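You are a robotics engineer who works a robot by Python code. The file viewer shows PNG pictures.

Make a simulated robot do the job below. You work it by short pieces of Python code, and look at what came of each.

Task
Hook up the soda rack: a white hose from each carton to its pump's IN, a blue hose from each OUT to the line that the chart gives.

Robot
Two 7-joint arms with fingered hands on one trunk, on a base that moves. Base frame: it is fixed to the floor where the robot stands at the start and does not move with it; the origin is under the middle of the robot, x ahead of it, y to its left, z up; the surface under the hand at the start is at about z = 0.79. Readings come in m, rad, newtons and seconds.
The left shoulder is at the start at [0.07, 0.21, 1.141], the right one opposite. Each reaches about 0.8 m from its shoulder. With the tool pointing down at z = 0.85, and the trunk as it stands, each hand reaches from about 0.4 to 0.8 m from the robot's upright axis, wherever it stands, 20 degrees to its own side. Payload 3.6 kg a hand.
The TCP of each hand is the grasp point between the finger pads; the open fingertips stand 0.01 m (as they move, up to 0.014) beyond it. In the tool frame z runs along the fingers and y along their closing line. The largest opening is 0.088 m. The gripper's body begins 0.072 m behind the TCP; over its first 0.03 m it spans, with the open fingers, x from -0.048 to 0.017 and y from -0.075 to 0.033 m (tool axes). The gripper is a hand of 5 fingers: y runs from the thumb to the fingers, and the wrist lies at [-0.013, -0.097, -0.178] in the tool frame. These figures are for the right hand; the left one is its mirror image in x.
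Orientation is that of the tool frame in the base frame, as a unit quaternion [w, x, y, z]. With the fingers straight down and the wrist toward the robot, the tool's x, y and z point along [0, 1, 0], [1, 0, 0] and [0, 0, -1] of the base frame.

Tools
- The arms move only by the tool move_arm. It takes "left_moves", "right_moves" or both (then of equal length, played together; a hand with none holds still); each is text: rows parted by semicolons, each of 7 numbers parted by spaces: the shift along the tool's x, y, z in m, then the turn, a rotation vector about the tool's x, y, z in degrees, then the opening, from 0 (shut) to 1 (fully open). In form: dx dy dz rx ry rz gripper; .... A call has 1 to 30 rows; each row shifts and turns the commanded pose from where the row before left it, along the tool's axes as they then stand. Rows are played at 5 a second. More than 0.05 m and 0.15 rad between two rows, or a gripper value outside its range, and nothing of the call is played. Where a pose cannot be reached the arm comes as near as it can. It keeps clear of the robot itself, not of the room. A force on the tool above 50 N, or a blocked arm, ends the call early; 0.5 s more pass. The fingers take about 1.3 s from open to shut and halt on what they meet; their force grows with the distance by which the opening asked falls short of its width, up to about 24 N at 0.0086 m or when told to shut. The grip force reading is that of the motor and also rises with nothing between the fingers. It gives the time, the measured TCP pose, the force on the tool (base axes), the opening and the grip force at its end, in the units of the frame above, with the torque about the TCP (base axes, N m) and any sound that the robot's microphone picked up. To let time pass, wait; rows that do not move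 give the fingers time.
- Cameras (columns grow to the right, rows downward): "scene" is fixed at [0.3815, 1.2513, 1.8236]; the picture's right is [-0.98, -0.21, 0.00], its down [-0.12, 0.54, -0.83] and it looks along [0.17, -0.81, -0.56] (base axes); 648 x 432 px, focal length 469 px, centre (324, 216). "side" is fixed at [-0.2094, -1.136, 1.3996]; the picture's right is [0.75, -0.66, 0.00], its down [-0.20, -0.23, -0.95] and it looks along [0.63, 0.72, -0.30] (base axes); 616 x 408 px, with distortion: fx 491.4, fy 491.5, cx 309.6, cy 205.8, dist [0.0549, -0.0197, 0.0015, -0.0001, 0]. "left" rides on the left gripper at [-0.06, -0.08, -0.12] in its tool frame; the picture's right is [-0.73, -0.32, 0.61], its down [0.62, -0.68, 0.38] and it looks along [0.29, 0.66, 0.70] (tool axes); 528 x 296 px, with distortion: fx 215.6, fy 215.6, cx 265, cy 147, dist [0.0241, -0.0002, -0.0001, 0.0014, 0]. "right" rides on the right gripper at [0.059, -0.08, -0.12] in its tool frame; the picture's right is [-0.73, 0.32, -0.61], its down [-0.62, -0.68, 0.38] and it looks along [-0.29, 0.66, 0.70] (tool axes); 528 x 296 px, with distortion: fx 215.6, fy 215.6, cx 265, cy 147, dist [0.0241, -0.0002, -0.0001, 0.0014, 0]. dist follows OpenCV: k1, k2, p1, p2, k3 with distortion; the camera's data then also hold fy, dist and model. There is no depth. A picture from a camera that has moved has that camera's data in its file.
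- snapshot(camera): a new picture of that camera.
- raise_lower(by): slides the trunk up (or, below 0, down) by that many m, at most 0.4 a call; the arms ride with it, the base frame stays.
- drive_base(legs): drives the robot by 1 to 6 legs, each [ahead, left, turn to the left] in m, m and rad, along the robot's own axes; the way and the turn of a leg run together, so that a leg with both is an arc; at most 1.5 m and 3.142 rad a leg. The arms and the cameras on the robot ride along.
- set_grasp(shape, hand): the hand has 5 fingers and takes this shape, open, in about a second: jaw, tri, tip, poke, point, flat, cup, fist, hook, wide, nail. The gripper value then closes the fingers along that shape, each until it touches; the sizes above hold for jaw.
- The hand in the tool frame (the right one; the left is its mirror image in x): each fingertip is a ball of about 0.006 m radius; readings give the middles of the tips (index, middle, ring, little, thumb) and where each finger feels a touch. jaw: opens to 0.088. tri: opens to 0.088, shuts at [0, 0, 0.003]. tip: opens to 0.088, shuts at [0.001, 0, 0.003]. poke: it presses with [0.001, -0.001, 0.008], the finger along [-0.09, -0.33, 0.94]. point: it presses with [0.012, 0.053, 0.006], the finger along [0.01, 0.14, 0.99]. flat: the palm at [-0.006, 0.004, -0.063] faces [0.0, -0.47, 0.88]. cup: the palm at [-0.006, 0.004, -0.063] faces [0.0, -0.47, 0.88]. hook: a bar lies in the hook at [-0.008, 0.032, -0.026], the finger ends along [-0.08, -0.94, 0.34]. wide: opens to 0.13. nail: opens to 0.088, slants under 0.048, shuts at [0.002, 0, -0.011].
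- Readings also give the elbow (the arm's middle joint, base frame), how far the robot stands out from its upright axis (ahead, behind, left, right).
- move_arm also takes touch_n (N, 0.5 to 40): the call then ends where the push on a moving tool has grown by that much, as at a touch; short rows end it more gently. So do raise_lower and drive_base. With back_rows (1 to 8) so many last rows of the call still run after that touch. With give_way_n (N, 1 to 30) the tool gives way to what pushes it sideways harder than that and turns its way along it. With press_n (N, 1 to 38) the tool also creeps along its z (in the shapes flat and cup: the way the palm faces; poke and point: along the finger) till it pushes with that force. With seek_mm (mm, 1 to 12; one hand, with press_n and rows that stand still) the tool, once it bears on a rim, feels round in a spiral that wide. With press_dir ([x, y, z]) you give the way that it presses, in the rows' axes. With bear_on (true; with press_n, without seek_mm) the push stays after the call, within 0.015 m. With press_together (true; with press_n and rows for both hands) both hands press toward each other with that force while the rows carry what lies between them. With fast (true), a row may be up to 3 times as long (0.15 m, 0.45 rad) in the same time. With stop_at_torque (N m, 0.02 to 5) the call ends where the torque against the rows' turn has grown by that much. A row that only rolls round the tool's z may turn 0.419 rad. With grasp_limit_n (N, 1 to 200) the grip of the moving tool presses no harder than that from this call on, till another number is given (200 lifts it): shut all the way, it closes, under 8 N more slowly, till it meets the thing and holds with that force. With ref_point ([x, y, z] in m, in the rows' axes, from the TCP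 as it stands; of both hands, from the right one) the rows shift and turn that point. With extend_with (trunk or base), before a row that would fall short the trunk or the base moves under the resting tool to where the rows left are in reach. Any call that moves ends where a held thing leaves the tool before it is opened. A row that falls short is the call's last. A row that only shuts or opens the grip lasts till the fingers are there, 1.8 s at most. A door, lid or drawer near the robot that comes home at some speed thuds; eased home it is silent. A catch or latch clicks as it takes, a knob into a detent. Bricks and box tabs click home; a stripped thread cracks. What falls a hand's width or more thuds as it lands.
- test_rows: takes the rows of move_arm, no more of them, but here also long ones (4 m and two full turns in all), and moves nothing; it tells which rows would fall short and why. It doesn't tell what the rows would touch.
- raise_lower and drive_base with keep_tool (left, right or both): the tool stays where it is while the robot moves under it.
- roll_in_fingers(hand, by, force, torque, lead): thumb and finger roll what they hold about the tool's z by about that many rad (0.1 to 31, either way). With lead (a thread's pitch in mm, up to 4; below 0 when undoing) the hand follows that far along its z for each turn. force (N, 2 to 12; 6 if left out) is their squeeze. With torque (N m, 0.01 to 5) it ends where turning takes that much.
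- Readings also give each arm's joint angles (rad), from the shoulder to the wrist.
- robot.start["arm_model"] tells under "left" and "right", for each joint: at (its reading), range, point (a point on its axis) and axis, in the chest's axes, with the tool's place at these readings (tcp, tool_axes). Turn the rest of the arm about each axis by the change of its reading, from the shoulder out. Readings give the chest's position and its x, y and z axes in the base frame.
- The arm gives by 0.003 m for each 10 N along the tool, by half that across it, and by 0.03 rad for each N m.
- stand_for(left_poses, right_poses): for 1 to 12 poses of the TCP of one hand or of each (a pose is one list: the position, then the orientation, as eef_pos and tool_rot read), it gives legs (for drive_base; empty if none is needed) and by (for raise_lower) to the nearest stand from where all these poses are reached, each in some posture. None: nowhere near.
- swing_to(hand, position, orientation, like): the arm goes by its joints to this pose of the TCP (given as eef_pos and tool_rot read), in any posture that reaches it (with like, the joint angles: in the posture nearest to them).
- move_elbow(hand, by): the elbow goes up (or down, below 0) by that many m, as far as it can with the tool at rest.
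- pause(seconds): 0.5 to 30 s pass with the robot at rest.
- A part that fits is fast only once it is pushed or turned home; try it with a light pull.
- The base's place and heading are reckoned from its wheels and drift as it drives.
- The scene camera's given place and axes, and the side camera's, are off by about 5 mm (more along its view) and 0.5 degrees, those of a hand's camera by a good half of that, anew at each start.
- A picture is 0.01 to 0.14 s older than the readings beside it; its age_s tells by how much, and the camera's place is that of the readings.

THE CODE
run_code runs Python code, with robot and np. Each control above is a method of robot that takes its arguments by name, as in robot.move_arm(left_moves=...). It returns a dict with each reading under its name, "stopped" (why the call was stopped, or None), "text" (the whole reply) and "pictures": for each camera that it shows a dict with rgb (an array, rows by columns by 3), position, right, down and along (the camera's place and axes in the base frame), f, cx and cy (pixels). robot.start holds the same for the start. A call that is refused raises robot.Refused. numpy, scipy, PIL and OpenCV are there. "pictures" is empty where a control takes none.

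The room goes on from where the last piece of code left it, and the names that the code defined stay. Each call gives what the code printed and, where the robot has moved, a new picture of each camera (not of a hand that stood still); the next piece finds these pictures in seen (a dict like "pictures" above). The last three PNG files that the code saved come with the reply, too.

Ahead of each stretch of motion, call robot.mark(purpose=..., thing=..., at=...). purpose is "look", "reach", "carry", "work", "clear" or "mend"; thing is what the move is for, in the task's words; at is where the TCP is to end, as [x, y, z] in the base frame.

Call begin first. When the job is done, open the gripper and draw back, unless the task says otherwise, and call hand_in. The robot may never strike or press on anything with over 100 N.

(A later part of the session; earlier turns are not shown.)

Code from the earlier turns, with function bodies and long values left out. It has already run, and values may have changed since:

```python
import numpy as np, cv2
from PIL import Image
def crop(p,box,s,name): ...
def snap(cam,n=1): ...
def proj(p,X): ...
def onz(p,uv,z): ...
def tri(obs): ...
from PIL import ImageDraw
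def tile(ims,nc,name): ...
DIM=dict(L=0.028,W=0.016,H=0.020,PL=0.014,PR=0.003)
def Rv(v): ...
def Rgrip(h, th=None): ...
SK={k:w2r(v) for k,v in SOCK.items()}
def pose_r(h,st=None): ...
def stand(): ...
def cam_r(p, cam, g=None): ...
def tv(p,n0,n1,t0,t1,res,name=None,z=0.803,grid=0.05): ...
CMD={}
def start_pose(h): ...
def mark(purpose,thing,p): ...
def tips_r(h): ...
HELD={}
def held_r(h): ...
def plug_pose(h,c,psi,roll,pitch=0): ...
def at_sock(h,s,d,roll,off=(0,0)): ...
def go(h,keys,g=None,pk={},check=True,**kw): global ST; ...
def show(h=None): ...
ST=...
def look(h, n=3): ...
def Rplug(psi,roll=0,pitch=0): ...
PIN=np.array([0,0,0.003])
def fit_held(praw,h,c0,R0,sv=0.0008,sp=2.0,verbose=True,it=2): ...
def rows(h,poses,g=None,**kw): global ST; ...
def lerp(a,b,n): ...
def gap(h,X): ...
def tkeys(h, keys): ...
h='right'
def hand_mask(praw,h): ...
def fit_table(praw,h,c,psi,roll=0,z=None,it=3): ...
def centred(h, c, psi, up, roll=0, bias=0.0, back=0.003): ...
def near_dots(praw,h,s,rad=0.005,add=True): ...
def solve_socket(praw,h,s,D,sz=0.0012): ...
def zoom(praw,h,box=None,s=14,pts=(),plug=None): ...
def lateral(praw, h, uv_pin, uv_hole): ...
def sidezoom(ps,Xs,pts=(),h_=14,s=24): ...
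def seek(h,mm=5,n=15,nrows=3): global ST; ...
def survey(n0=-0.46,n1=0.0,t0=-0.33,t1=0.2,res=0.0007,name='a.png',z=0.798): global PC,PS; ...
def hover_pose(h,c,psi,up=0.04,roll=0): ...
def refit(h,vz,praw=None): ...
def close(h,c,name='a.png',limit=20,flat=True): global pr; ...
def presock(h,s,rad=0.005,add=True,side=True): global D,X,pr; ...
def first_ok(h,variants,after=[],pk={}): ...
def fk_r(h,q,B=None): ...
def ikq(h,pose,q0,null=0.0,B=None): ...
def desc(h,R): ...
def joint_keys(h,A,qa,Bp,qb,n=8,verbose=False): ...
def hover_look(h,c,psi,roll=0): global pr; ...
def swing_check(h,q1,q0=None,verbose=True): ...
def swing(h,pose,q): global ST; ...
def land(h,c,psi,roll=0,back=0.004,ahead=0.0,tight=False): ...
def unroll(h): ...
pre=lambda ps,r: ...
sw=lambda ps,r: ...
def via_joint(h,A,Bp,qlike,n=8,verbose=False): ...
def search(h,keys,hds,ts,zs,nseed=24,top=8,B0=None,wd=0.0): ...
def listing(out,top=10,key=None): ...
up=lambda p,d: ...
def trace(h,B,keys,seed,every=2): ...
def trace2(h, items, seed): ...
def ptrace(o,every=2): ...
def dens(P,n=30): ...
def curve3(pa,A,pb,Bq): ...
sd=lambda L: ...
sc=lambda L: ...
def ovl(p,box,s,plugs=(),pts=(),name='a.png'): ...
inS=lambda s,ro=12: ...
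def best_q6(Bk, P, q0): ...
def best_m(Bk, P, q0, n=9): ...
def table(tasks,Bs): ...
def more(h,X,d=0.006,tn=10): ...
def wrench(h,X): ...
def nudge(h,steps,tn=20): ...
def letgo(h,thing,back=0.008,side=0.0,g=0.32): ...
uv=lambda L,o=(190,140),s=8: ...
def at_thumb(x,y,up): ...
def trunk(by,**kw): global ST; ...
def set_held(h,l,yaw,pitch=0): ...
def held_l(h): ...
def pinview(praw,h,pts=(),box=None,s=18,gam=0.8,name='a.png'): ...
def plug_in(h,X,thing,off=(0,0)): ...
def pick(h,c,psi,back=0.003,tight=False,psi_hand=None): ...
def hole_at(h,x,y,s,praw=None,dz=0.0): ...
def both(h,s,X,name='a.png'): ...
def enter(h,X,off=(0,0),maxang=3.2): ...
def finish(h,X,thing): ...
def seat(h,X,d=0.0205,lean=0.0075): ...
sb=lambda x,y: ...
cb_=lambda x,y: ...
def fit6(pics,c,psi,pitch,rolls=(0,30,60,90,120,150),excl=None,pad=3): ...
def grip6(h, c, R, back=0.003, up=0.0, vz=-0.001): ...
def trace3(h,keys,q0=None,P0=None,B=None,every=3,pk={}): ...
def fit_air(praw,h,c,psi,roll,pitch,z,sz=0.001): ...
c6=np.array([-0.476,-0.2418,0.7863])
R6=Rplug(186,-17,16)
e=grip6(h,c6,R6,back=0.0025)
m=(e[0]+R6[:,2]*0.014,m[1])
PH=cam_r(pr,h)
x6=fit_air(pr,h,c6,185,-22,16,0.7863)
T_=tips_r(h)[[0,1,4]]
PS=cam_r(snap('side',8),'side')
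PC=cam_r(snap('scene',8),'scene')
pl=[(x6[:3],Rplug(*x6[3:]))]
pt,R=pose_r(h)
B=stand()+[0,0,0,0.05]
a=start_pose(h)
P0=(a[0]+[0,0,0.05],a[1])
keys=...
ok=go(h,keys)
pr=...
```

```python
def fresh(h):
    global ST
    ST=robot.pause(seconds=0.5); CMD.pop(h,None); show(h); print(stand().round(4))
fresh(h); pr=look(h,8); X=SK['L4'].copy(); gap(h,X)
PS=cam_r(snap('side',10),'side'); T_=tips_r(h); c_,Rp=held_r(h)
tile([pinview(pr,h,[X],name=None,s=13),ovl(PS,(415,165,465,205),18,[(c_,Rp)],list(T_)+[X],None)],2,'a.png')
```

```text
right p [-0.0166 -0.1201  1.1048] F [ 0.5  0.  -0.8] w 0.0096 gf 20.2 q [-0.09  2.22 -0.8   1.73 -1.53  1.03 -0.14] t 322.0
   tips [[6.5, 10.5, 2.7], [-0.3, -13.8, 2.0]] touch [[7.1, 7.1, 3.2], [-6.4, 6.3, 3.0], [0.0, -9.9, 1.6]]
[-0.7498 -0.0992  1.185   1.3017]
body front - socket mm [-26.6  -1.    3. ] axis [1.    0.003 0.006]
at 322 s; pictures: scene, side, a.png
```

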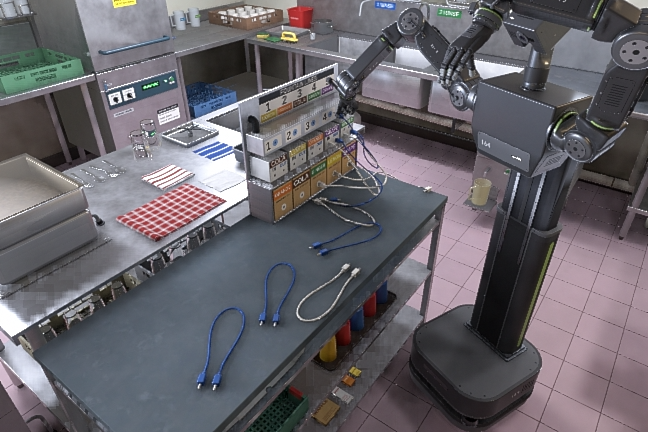

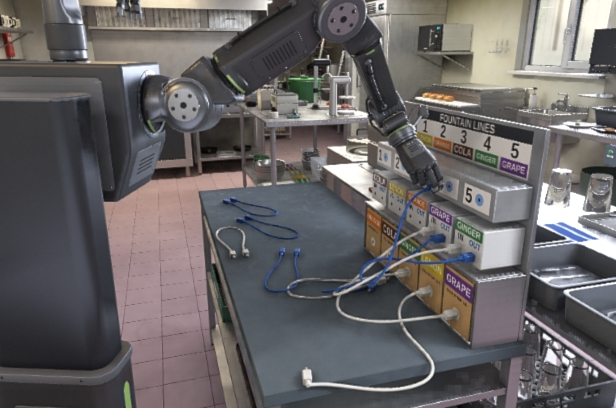

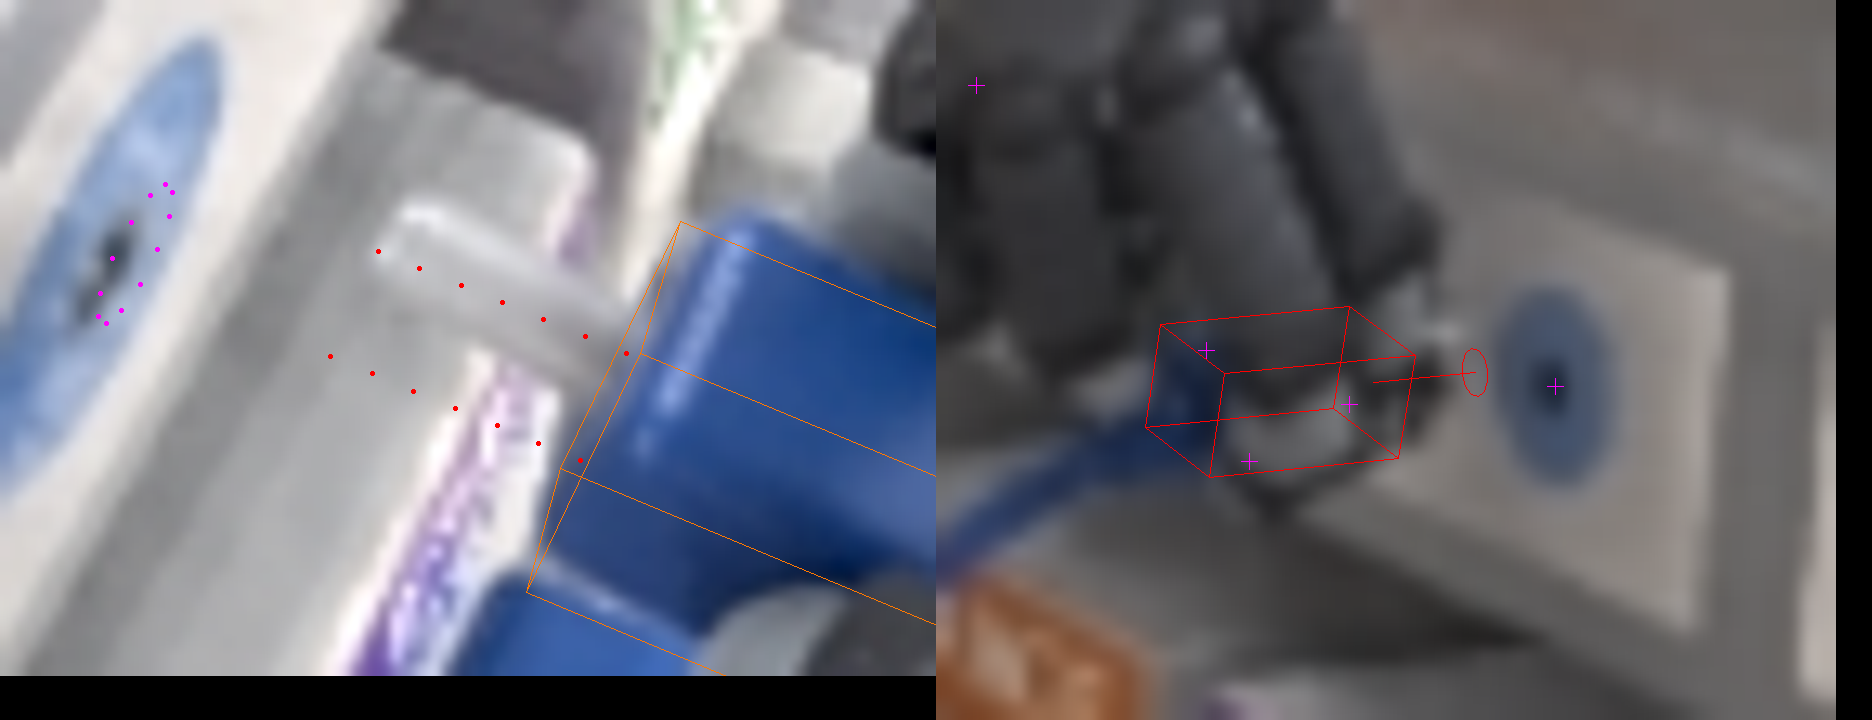

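```python
pr=look(h,6)
ims=[]
for l,yw,pi in [([2.6,1.0,0.0],0,-8),([2.6,1.0,0.0],0,-12)]:
    set_held(h,l,yw,pi); ims.append(pinview(pr,h,[X],name=None,s=11,box=(195,152,280,212)))
    c_,Rp=held_r(h); ims.append(ovl(PS,(425,172,460,200),22,[(c_,Rp)],[X],None))
tile(ims,2,'a.png')
set_held(h,[2.6,1.0,0.0],0,-8); fit_held(pr,h,*HELD[h],sv=0.0008,sp=15); print(held_l(h))
sz=lambda x,y:[415+(x-936+0.5)/18-0.5,165+(y+0.5)/18-0.5]; hz=lambda x,y:[190+(x+0.5)/13-0.5,152+(y+0.5)/13-0.5]
tp,r=tri([(PS,np.array(sz(1455,345))),(cam_r(pr,h),np.array(hz(392,240)))]); pt,R=pose_r(h); print('tip by two cameras',tp,r,(Rgrip(h)@(R.T@(tp-pt)-PIN)*1000).round(1))
```

```text
held: centre [2.5 0.9 1.2] tip [30.  -1.1  0.8] roll/pitch/yaw [ 8.6  0.5 -4.2] change [ 0.1 -0.1  1.2  8.3  8.5 -4.8] e 18.6
(array([2.5, 0.9, 1.2]), array([ 8.6,  0.5, -4.2]))
tip by two cameras [ 0.0136 -0.1194  1.1068] [array([ 0.7, -0.2]), array([1.3, 1.8])] [28.3  1.5  4.7]
at 322 s; pictures: a.png
```

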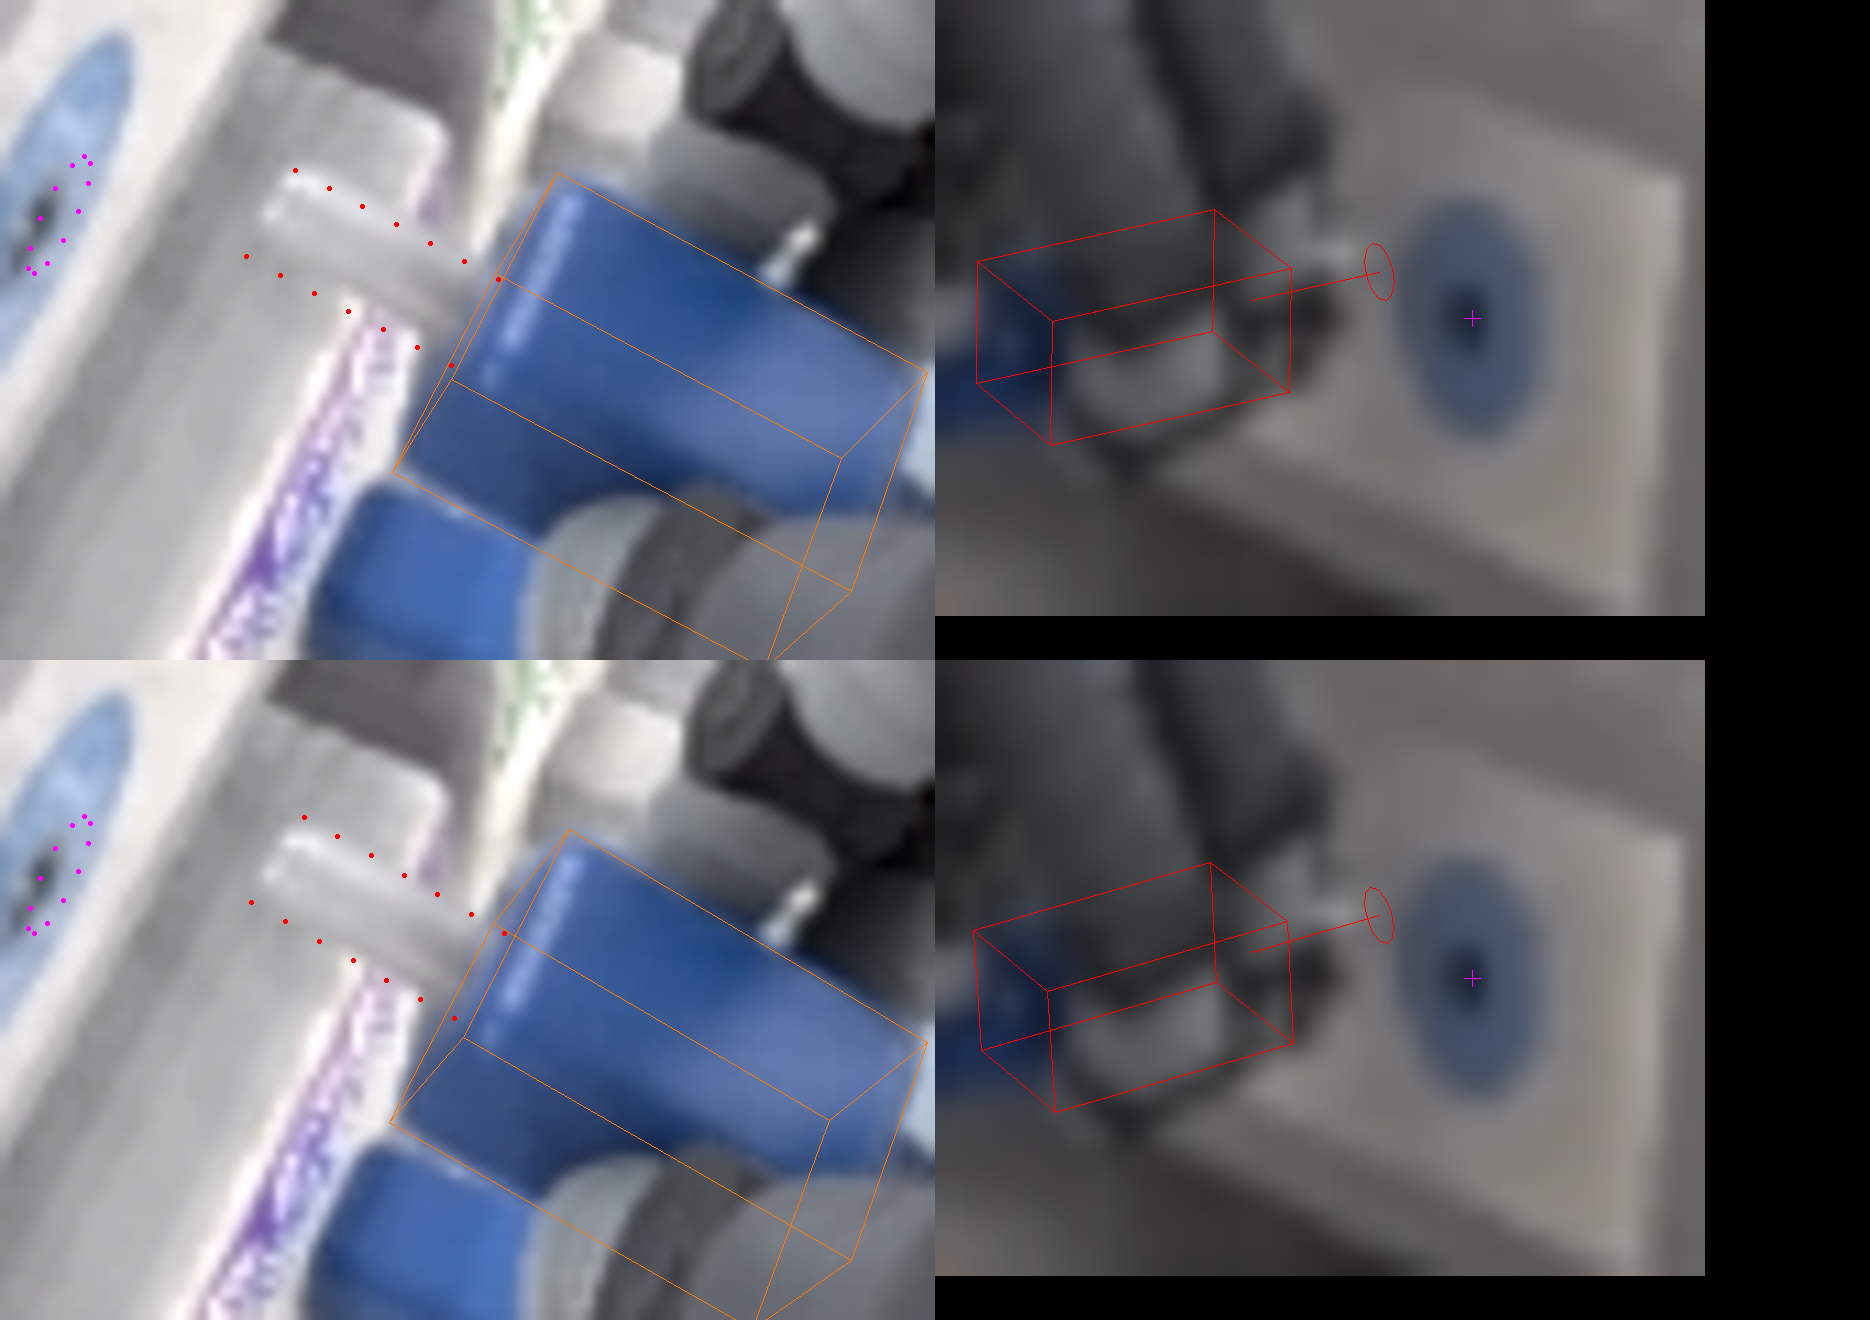

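```python
set_held(h,[2.4,1.0,0.0],0,-9.5)
X=onz(cam_r(pr,h),[[195+38.5/11-0.5,152+230.5/11-0.5]],SK['L4'][2])[0]; print((X-SK['L4'])*1000)
def tip_pose(h,X,d,keep=2.0,off=(0,0)):
    a=start_pose(h); R=a[1]; ax=R@HELD[h][1][:,0]; w=np.cross(ax,[1,0,0]); ang=np.degrees(np.linalg.norm(w))
    if ang>keep: R=Rv(w*(1-keep/ang))@R
    tip=HELD[h][0]+HELD[h][1][:,0]*(DIM['L']/2+DIM['PL']); return (np.array(X)+[-d,off[0],off[1]]-R@tip,R)
a=start_pose(h); e=tip_pose(h,X,0.007,3.0); rows(h,lerp(a,e,3))
pr=look(h,8); both(h,'L4',X); gap(h,X)
```

```text
[0.7092 1.4767 0.    ]
right p [-0.0099 -0.1163  1.1007] F [-0.3 -0.3  0.6] w 0.009 gf 20.2 q [-0.09  2.16 -0.76  1.61 -1.43  1.1  -0.36] t 323.5
   tips [[8.0, 9.7, 2.8], [1.2, -14.5, 2.2]] touch [[8.6, 7.5, 2.7], [-6.7, 7.3, 3.2], [1.2, -10.5, 2.2]]
body front - socket mm [-21.2   0.6  -0.6] axis [ 0.999 -0.019  0.05 ]
at 324 s; pictures: scene, right, side, a.png
```

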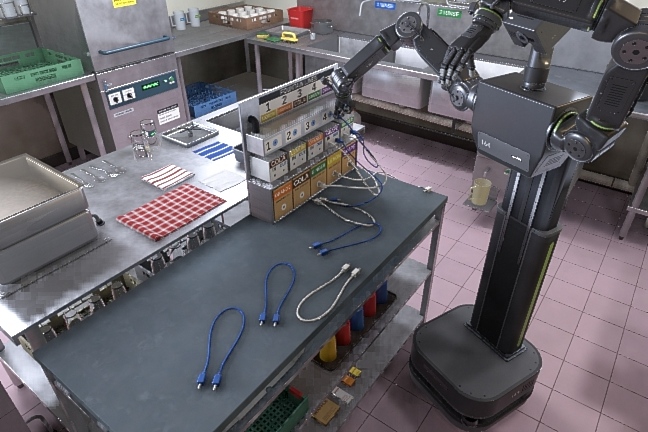

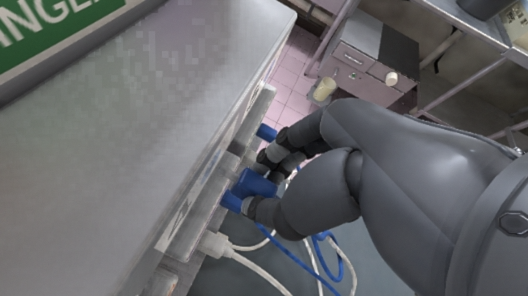

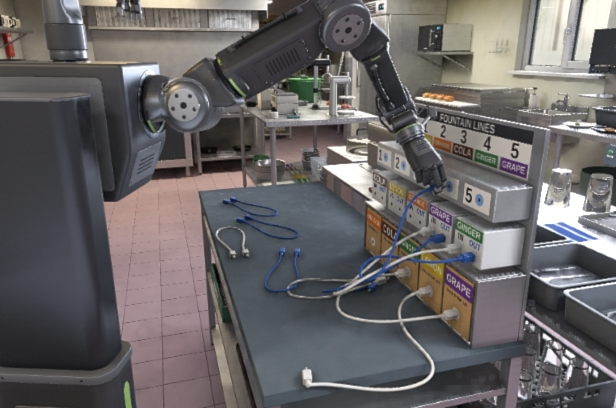

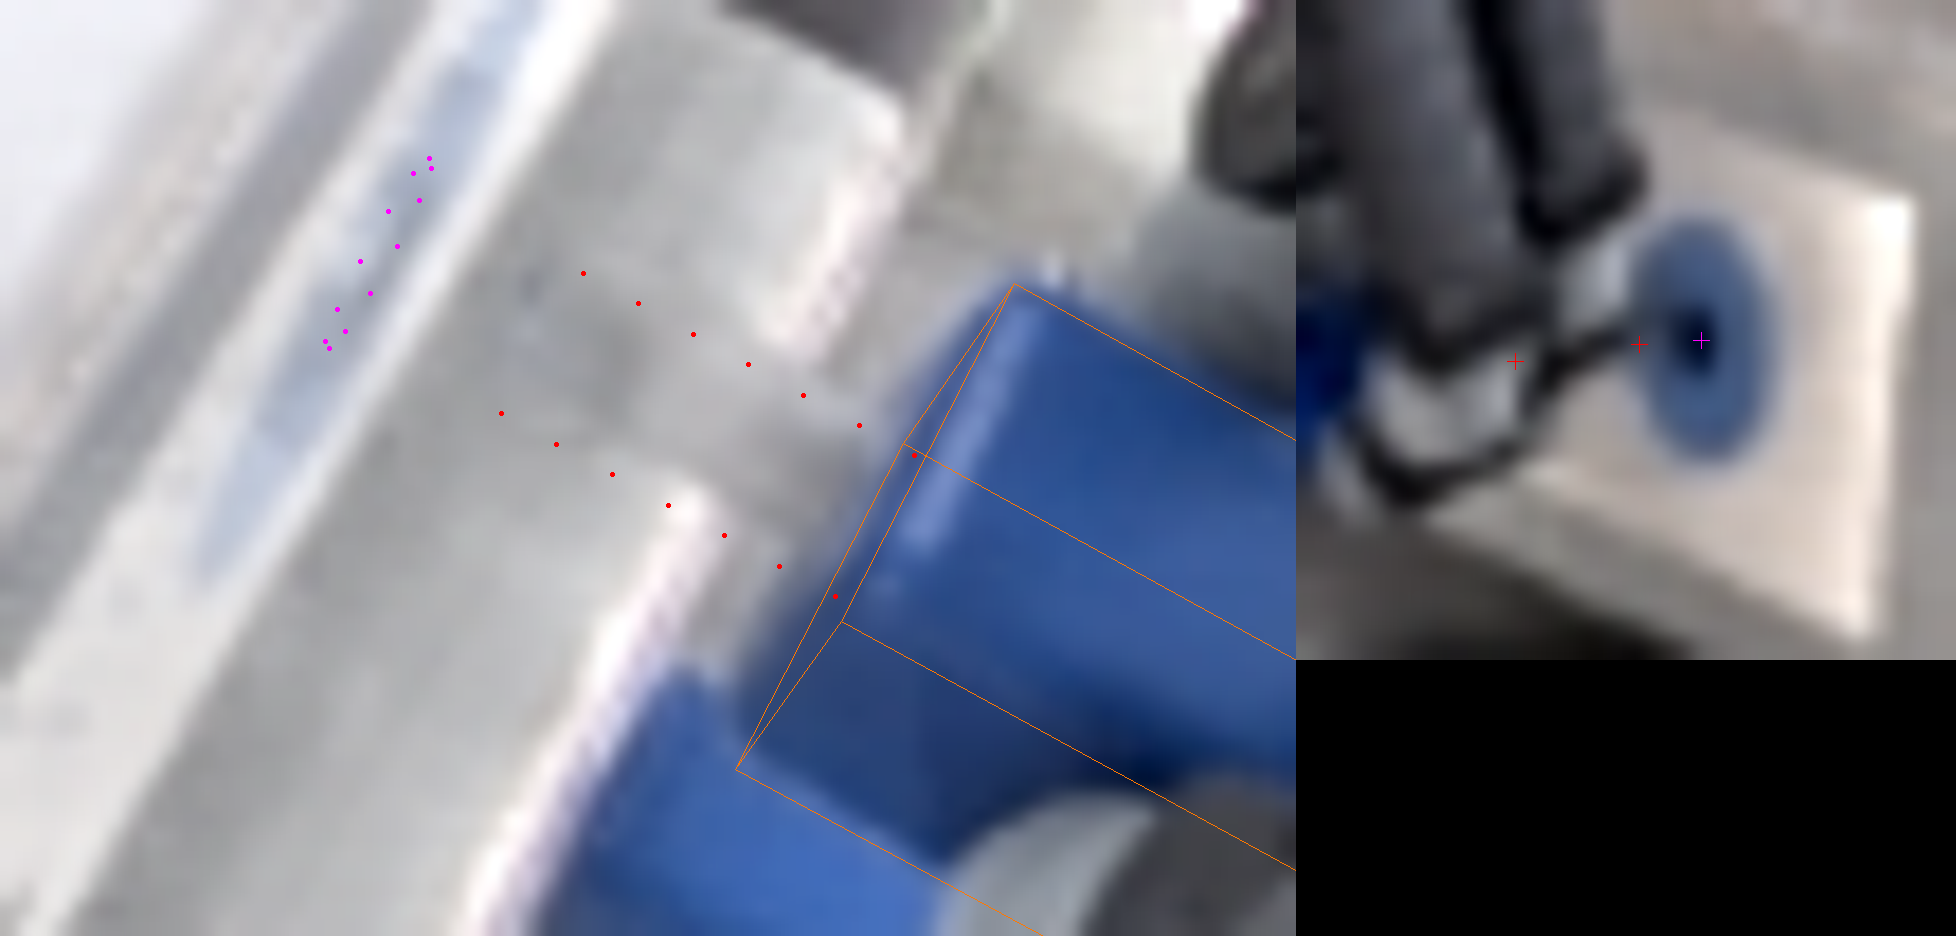

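```python
PS2=cam_r(snap('side',24),'side'); box=(432,174,462,198); s=26
def cut(p,box): return p['rgb'][box[1]:box[3],box[0]:box[2]].astype(float)
A_,B_=cut(PS,box),cut(PS2,box); k=B_[:,-6:].mean()/A_[:,-6:].mean(); d=B_-A_*k
mk=lambda im:Image.fromarray(np.clip(im,0,255).astype(np.uint8)).resize((im.shape[1]*s,im.shape[0]*s),Image.BICUBIC)
ims=[mk(A_*k*1.7),mk(B_*1.7),mk(128+d*3),mk(128+(B_[...,0]-B_[...,2]-(A_[...,0]-A_[...,2])*k)[...,None].repeat(3,2)*6)]
c_,Rp=held_r(h); off=SK['L4']-X
for i in ims:
    dr=ImageDraw.Draw(i)
    for P_ in (SK['L4'],c_+off+Rp[:,0]*0.0275):
        u=(proj(PS2,P_)[0]-box[:2]+0.5)*s; dr.line([u[0]-8,u[1],u[0]+8,u[1]],fill=(255,0,0)); dr.line([u[0],u[1]-8,u[0],u[1]+8],fill=(255,0,0))
tile(ims,2,'a.png'); crop(PS2,(330,160,480,330),7,'b.png')
```

```text
at 324 s; pictures: a.png, b.png
```

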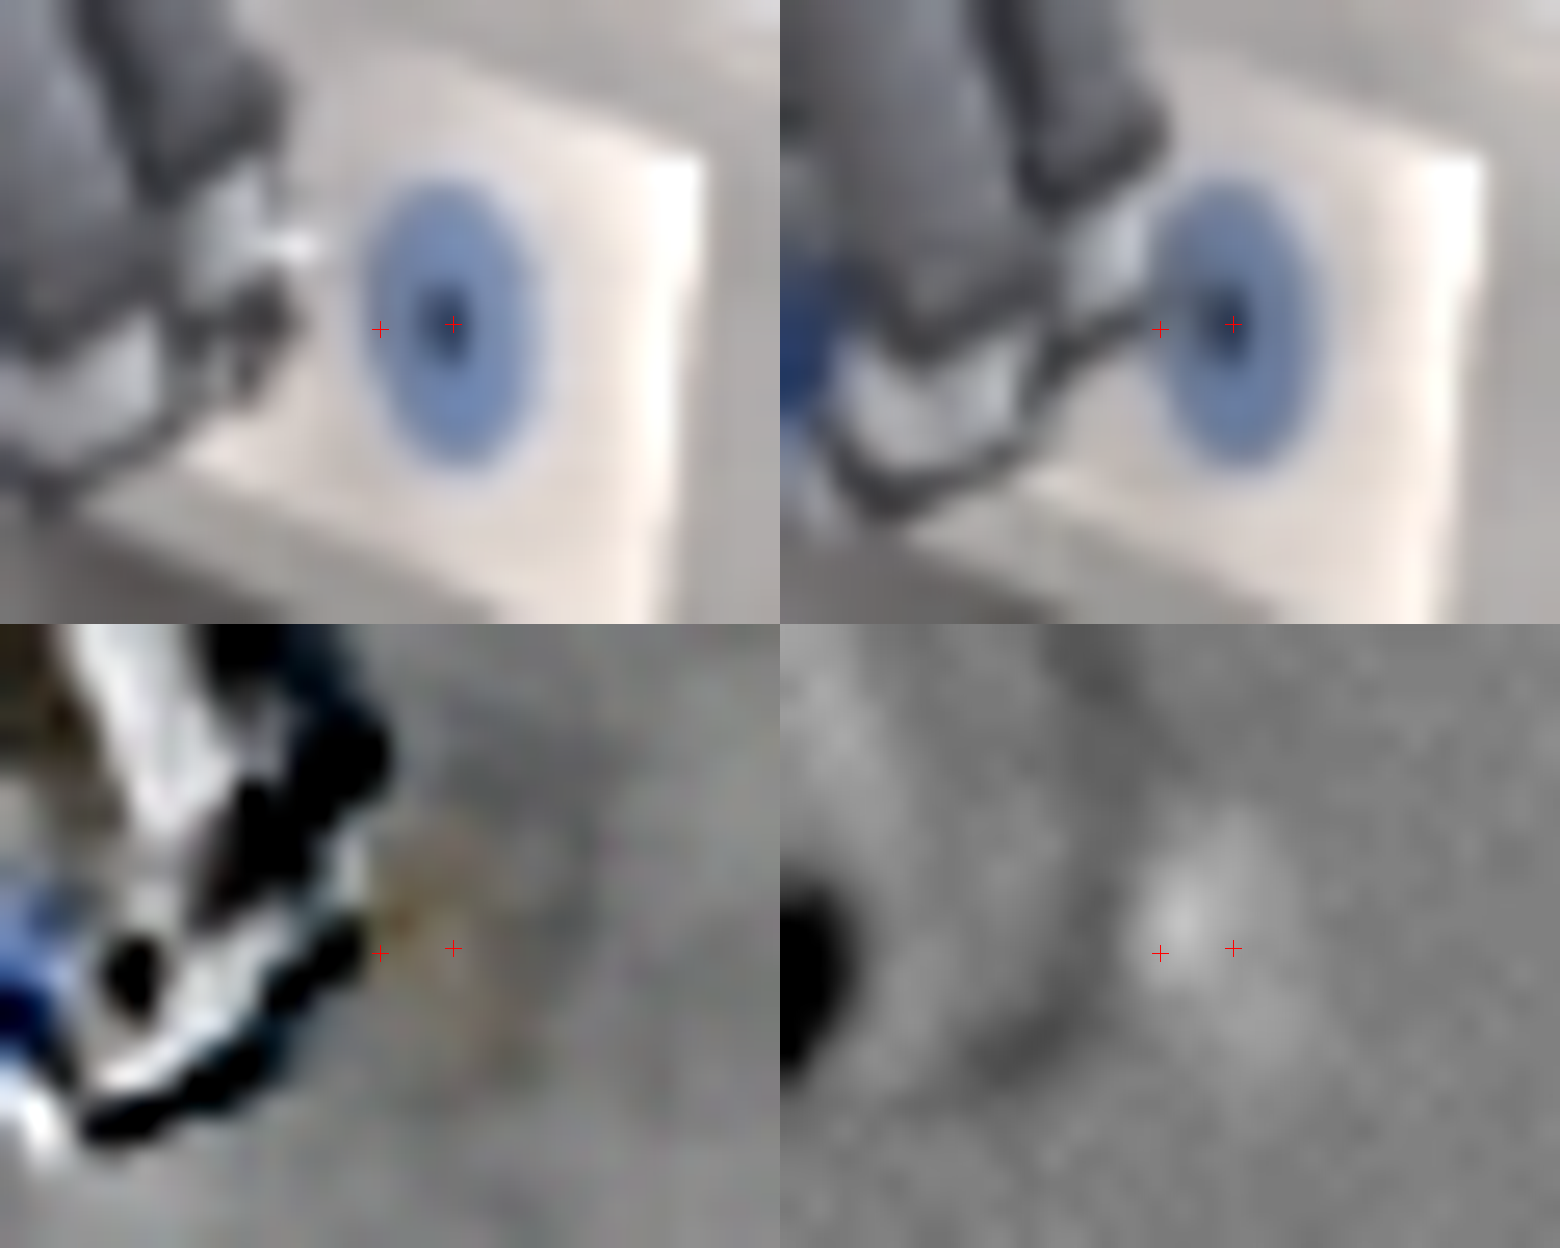

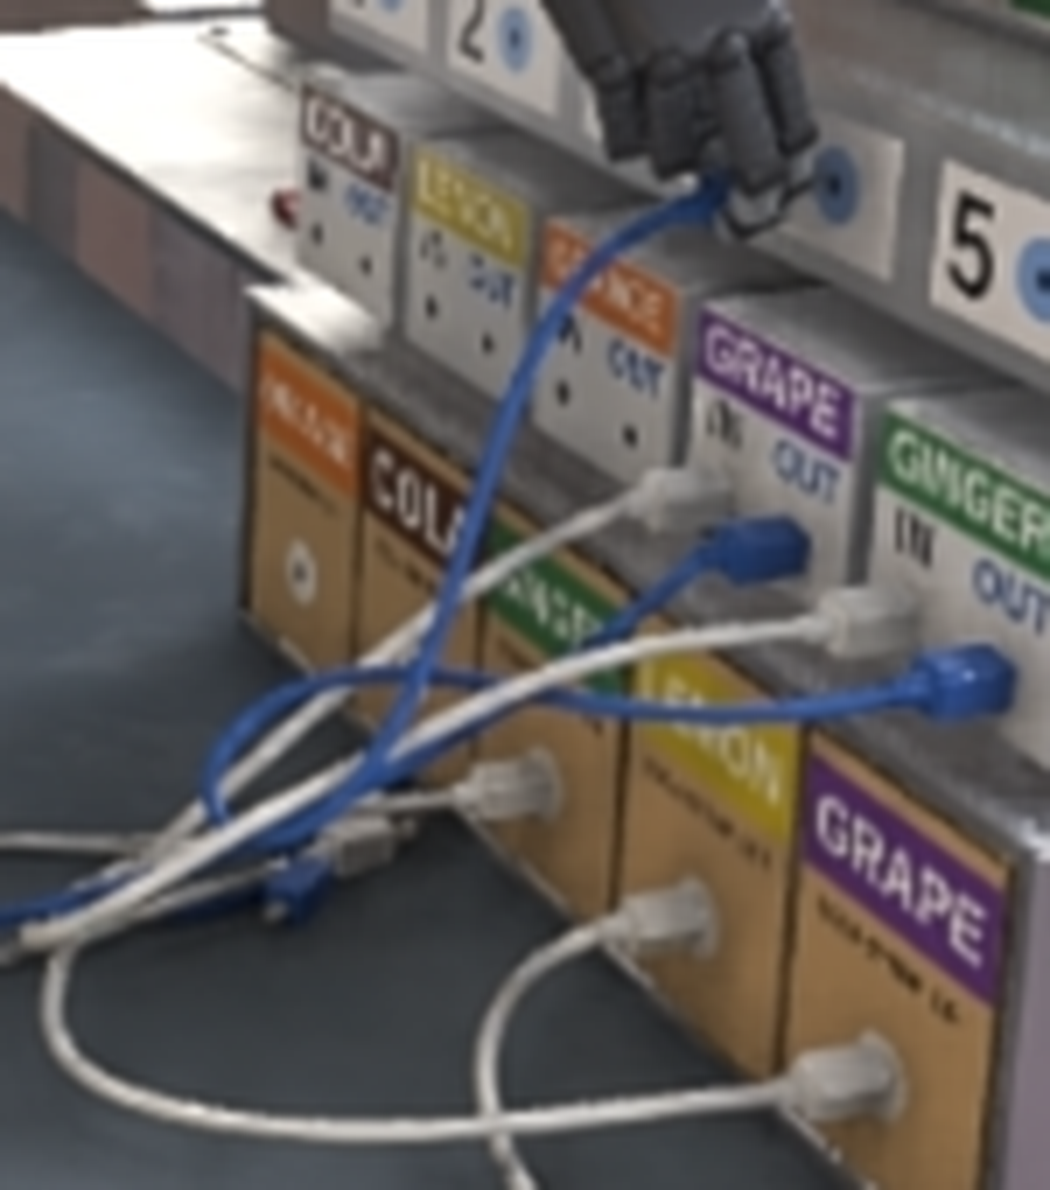

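```python
set_held(h,[2.6,1.0,0.0],2.3,-15); pinview(pr,h,[X],name='b.png',s=12); gap(h,X)
X=X+[0,-0.0003,0]
b=tip_pose(h,X,0.004,20,off=(0,-0.0004)); e=tip_pose(h,X,-0.0025,20,off=(0,0.0003)); f=(e[0]+[0.003,0,0.0012],e[1]); a=start_pose(h)
mark('work','blue hose plug into line 4',b[0]+[0.018,0,0.004])
rows(h,lerp(a,b,2)+lerp(b,e,3)+lerp(e,f,2),touch_n=6); gap(h,X); wrench(h,X)
```

```text
body front - socket mm [-21.2   0.9   0.7] axis [0.989 0.006 0.15 ]
right p [ 0.0005 -0.1176  1.0995] F [-4.2  0.8 -2.5] w 0.0087 gf 19.9 q [-0.11  2.14 -0.74  1.55 -1.43  1.11 -0.39] t 325.2
   tips [[8.0, 9.7, 2.8], [0.4, -14.2, 1.7]] touch [[7.7, 6.1, 2.7], [-6.8, 6.6, 2.6], [-0.1, -10.1, 1.9]]
body front - socket mm [-11.8  -0.2  -0.7] axis [0.989 0.008 0.148]
   F [-4.2  0.8 -2.5] M about pin [ 0.009 -0.048 -0.002] False
at 325 s; pictures: scene, right, side, b.png
```

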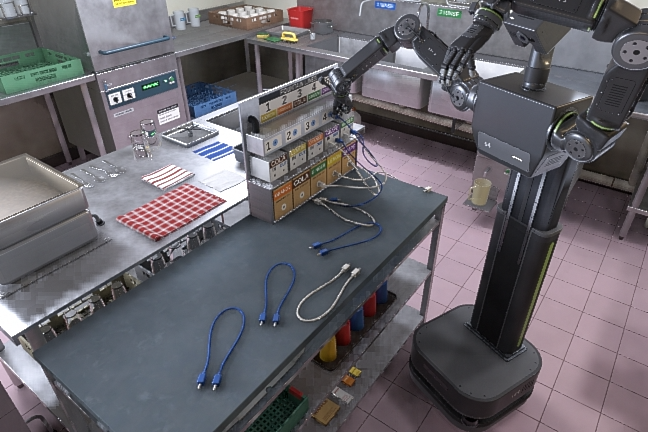

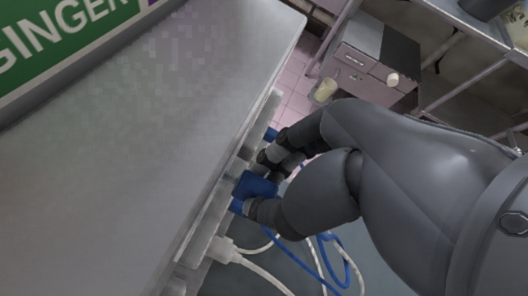

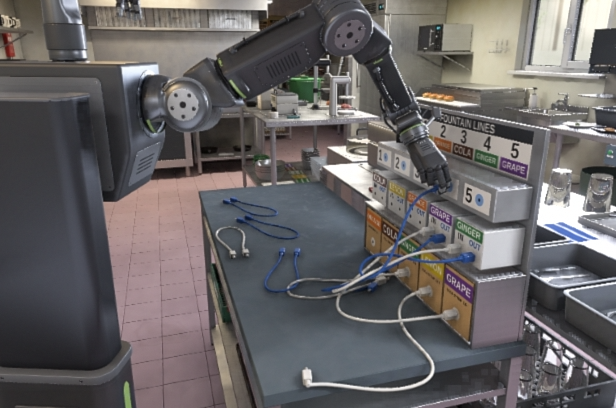

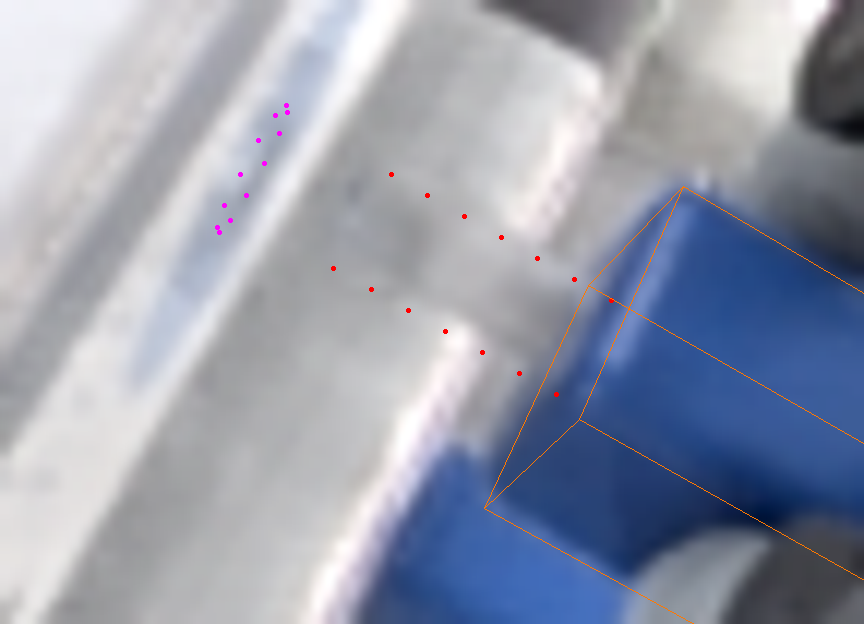

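```python
pr=snap(h,8); both(h,'L4',X)
```

```text
at 325 s; pictures: a.png
```

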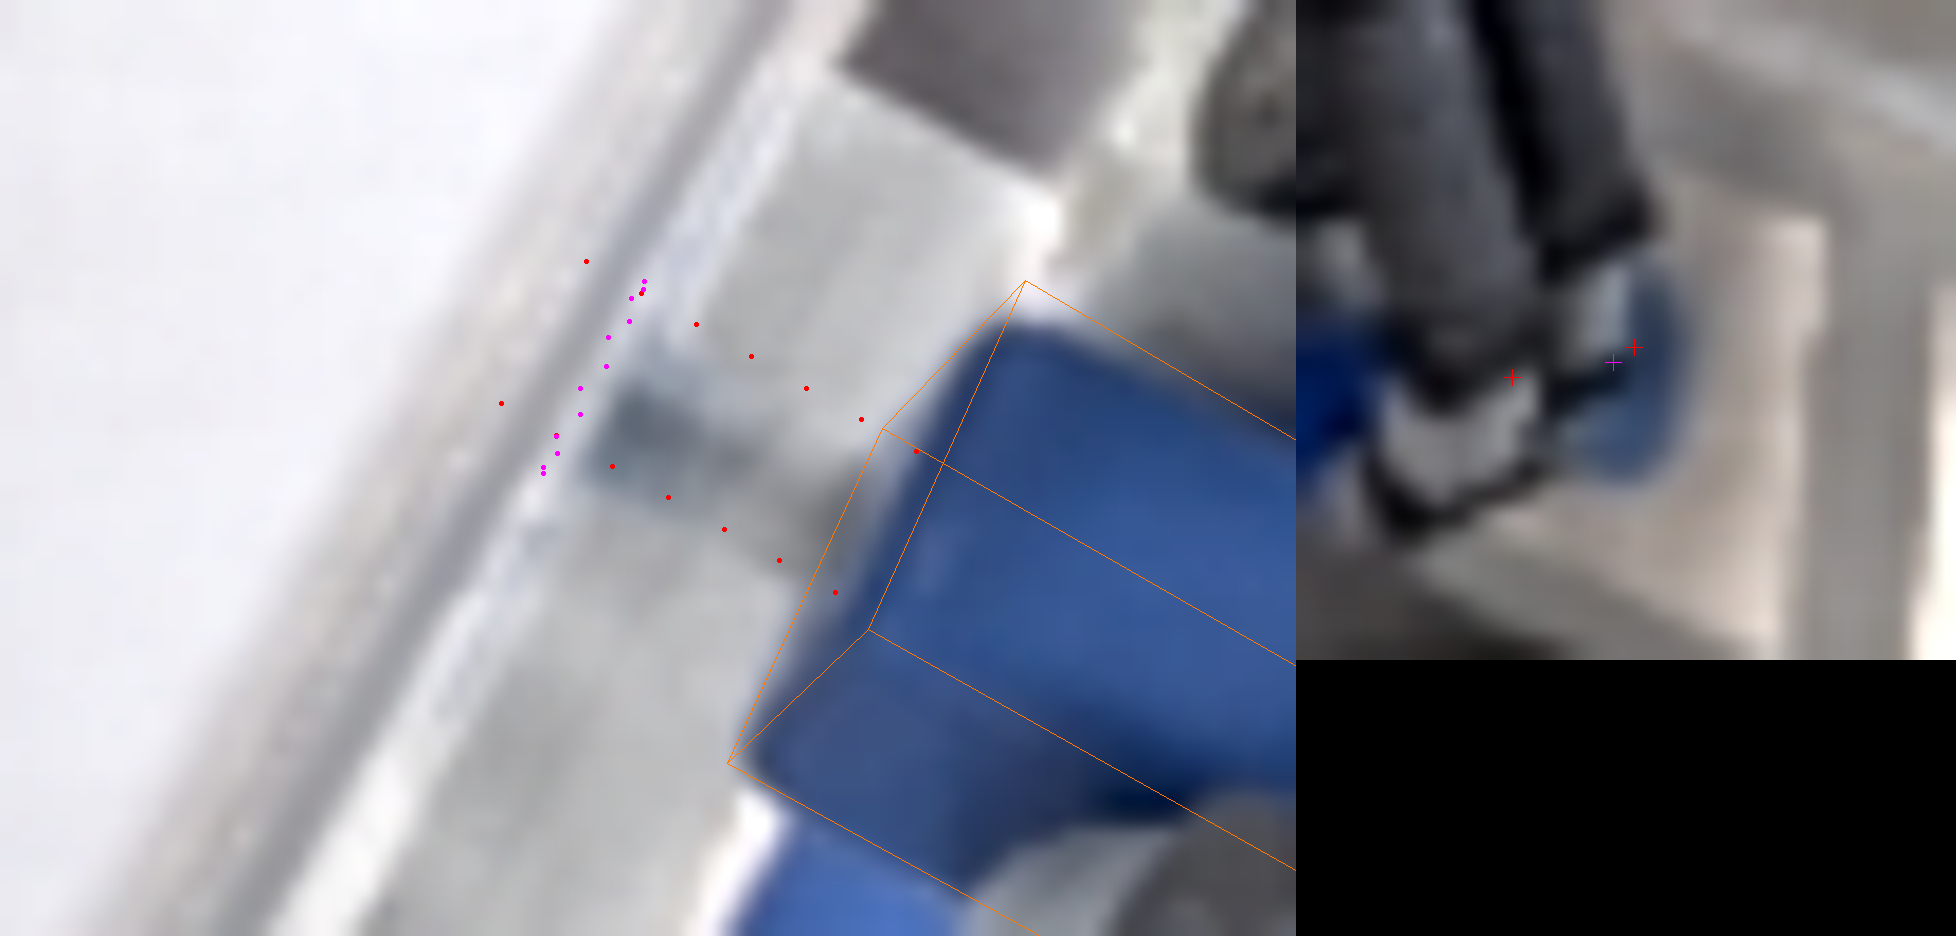

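```python
sn=seat(h,X); print(sn)
if sn: finish(h,X,'blue hose plug in line 4')
```

```text
right p [ 0.0133 -0.117   1.1014] F [-21.   -9.6  -1.8] w 0.0083 gf 24.4 q [-0.17  2.08 -0.66  1.44 -1.42  1.17 -0.45] t 327.3
   tips [[8.8, 10.1, 3.6], [-2.3, -13.6, 1.8]] touch [[10.1, 8.1, 5.0], [-4.4, 8.0, 3.4], [-1.7, -8.7, 2.2]]
  EXTRA: ['heard: snap']
body front - socket mm [1.  0.2 1.1] axis [ 0.99  -0.006  0.143]
   F [-21.   -9.6  -1.8] M about pin [ 0.008  0.02  -0.068] True
True
right p [ 0.012  -0.119   1.1004] F [ 0.1 -0.   0.1] w 0.0288 gf 0.1 q [-0.12  2.11 -0.71  1.49 -1.43  1.13 -0.44] t 328.8
at 329 s; pictures: scene, right, side
```

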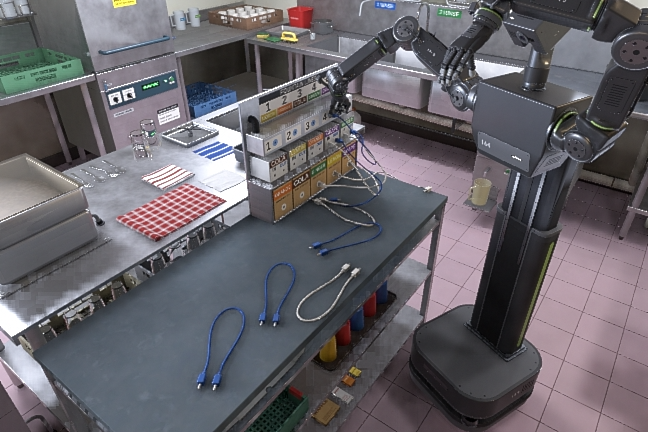

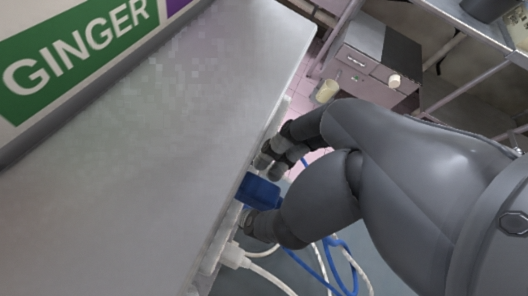

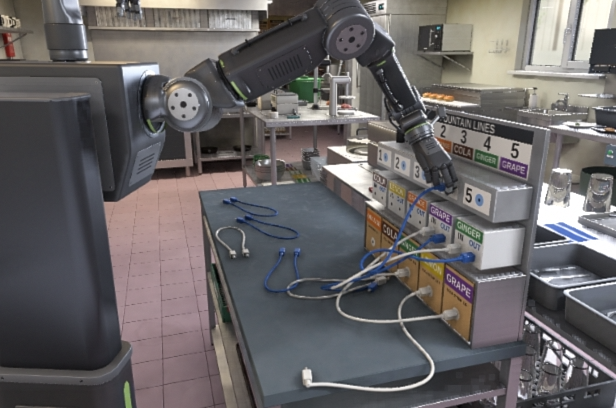

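```python
PS=cam_r(snap('side',12),'side'); PC=cam_r(snap('scene',12),'scene')
crop(PS,(255,215,485,335),8,'b.png'); crop(PC,(300,130,405,245),12,'c.png')
tile([tv(PS,-0.4,0.0,-0.25,0.35,0.00065,z=0.797),tv(PC,-0.4,0.0,-0.25,0.35,0.00065,z=0.797)],2,'a.png')
```

```text
at 329 s; pictures: b.png, c.png, a.png
```

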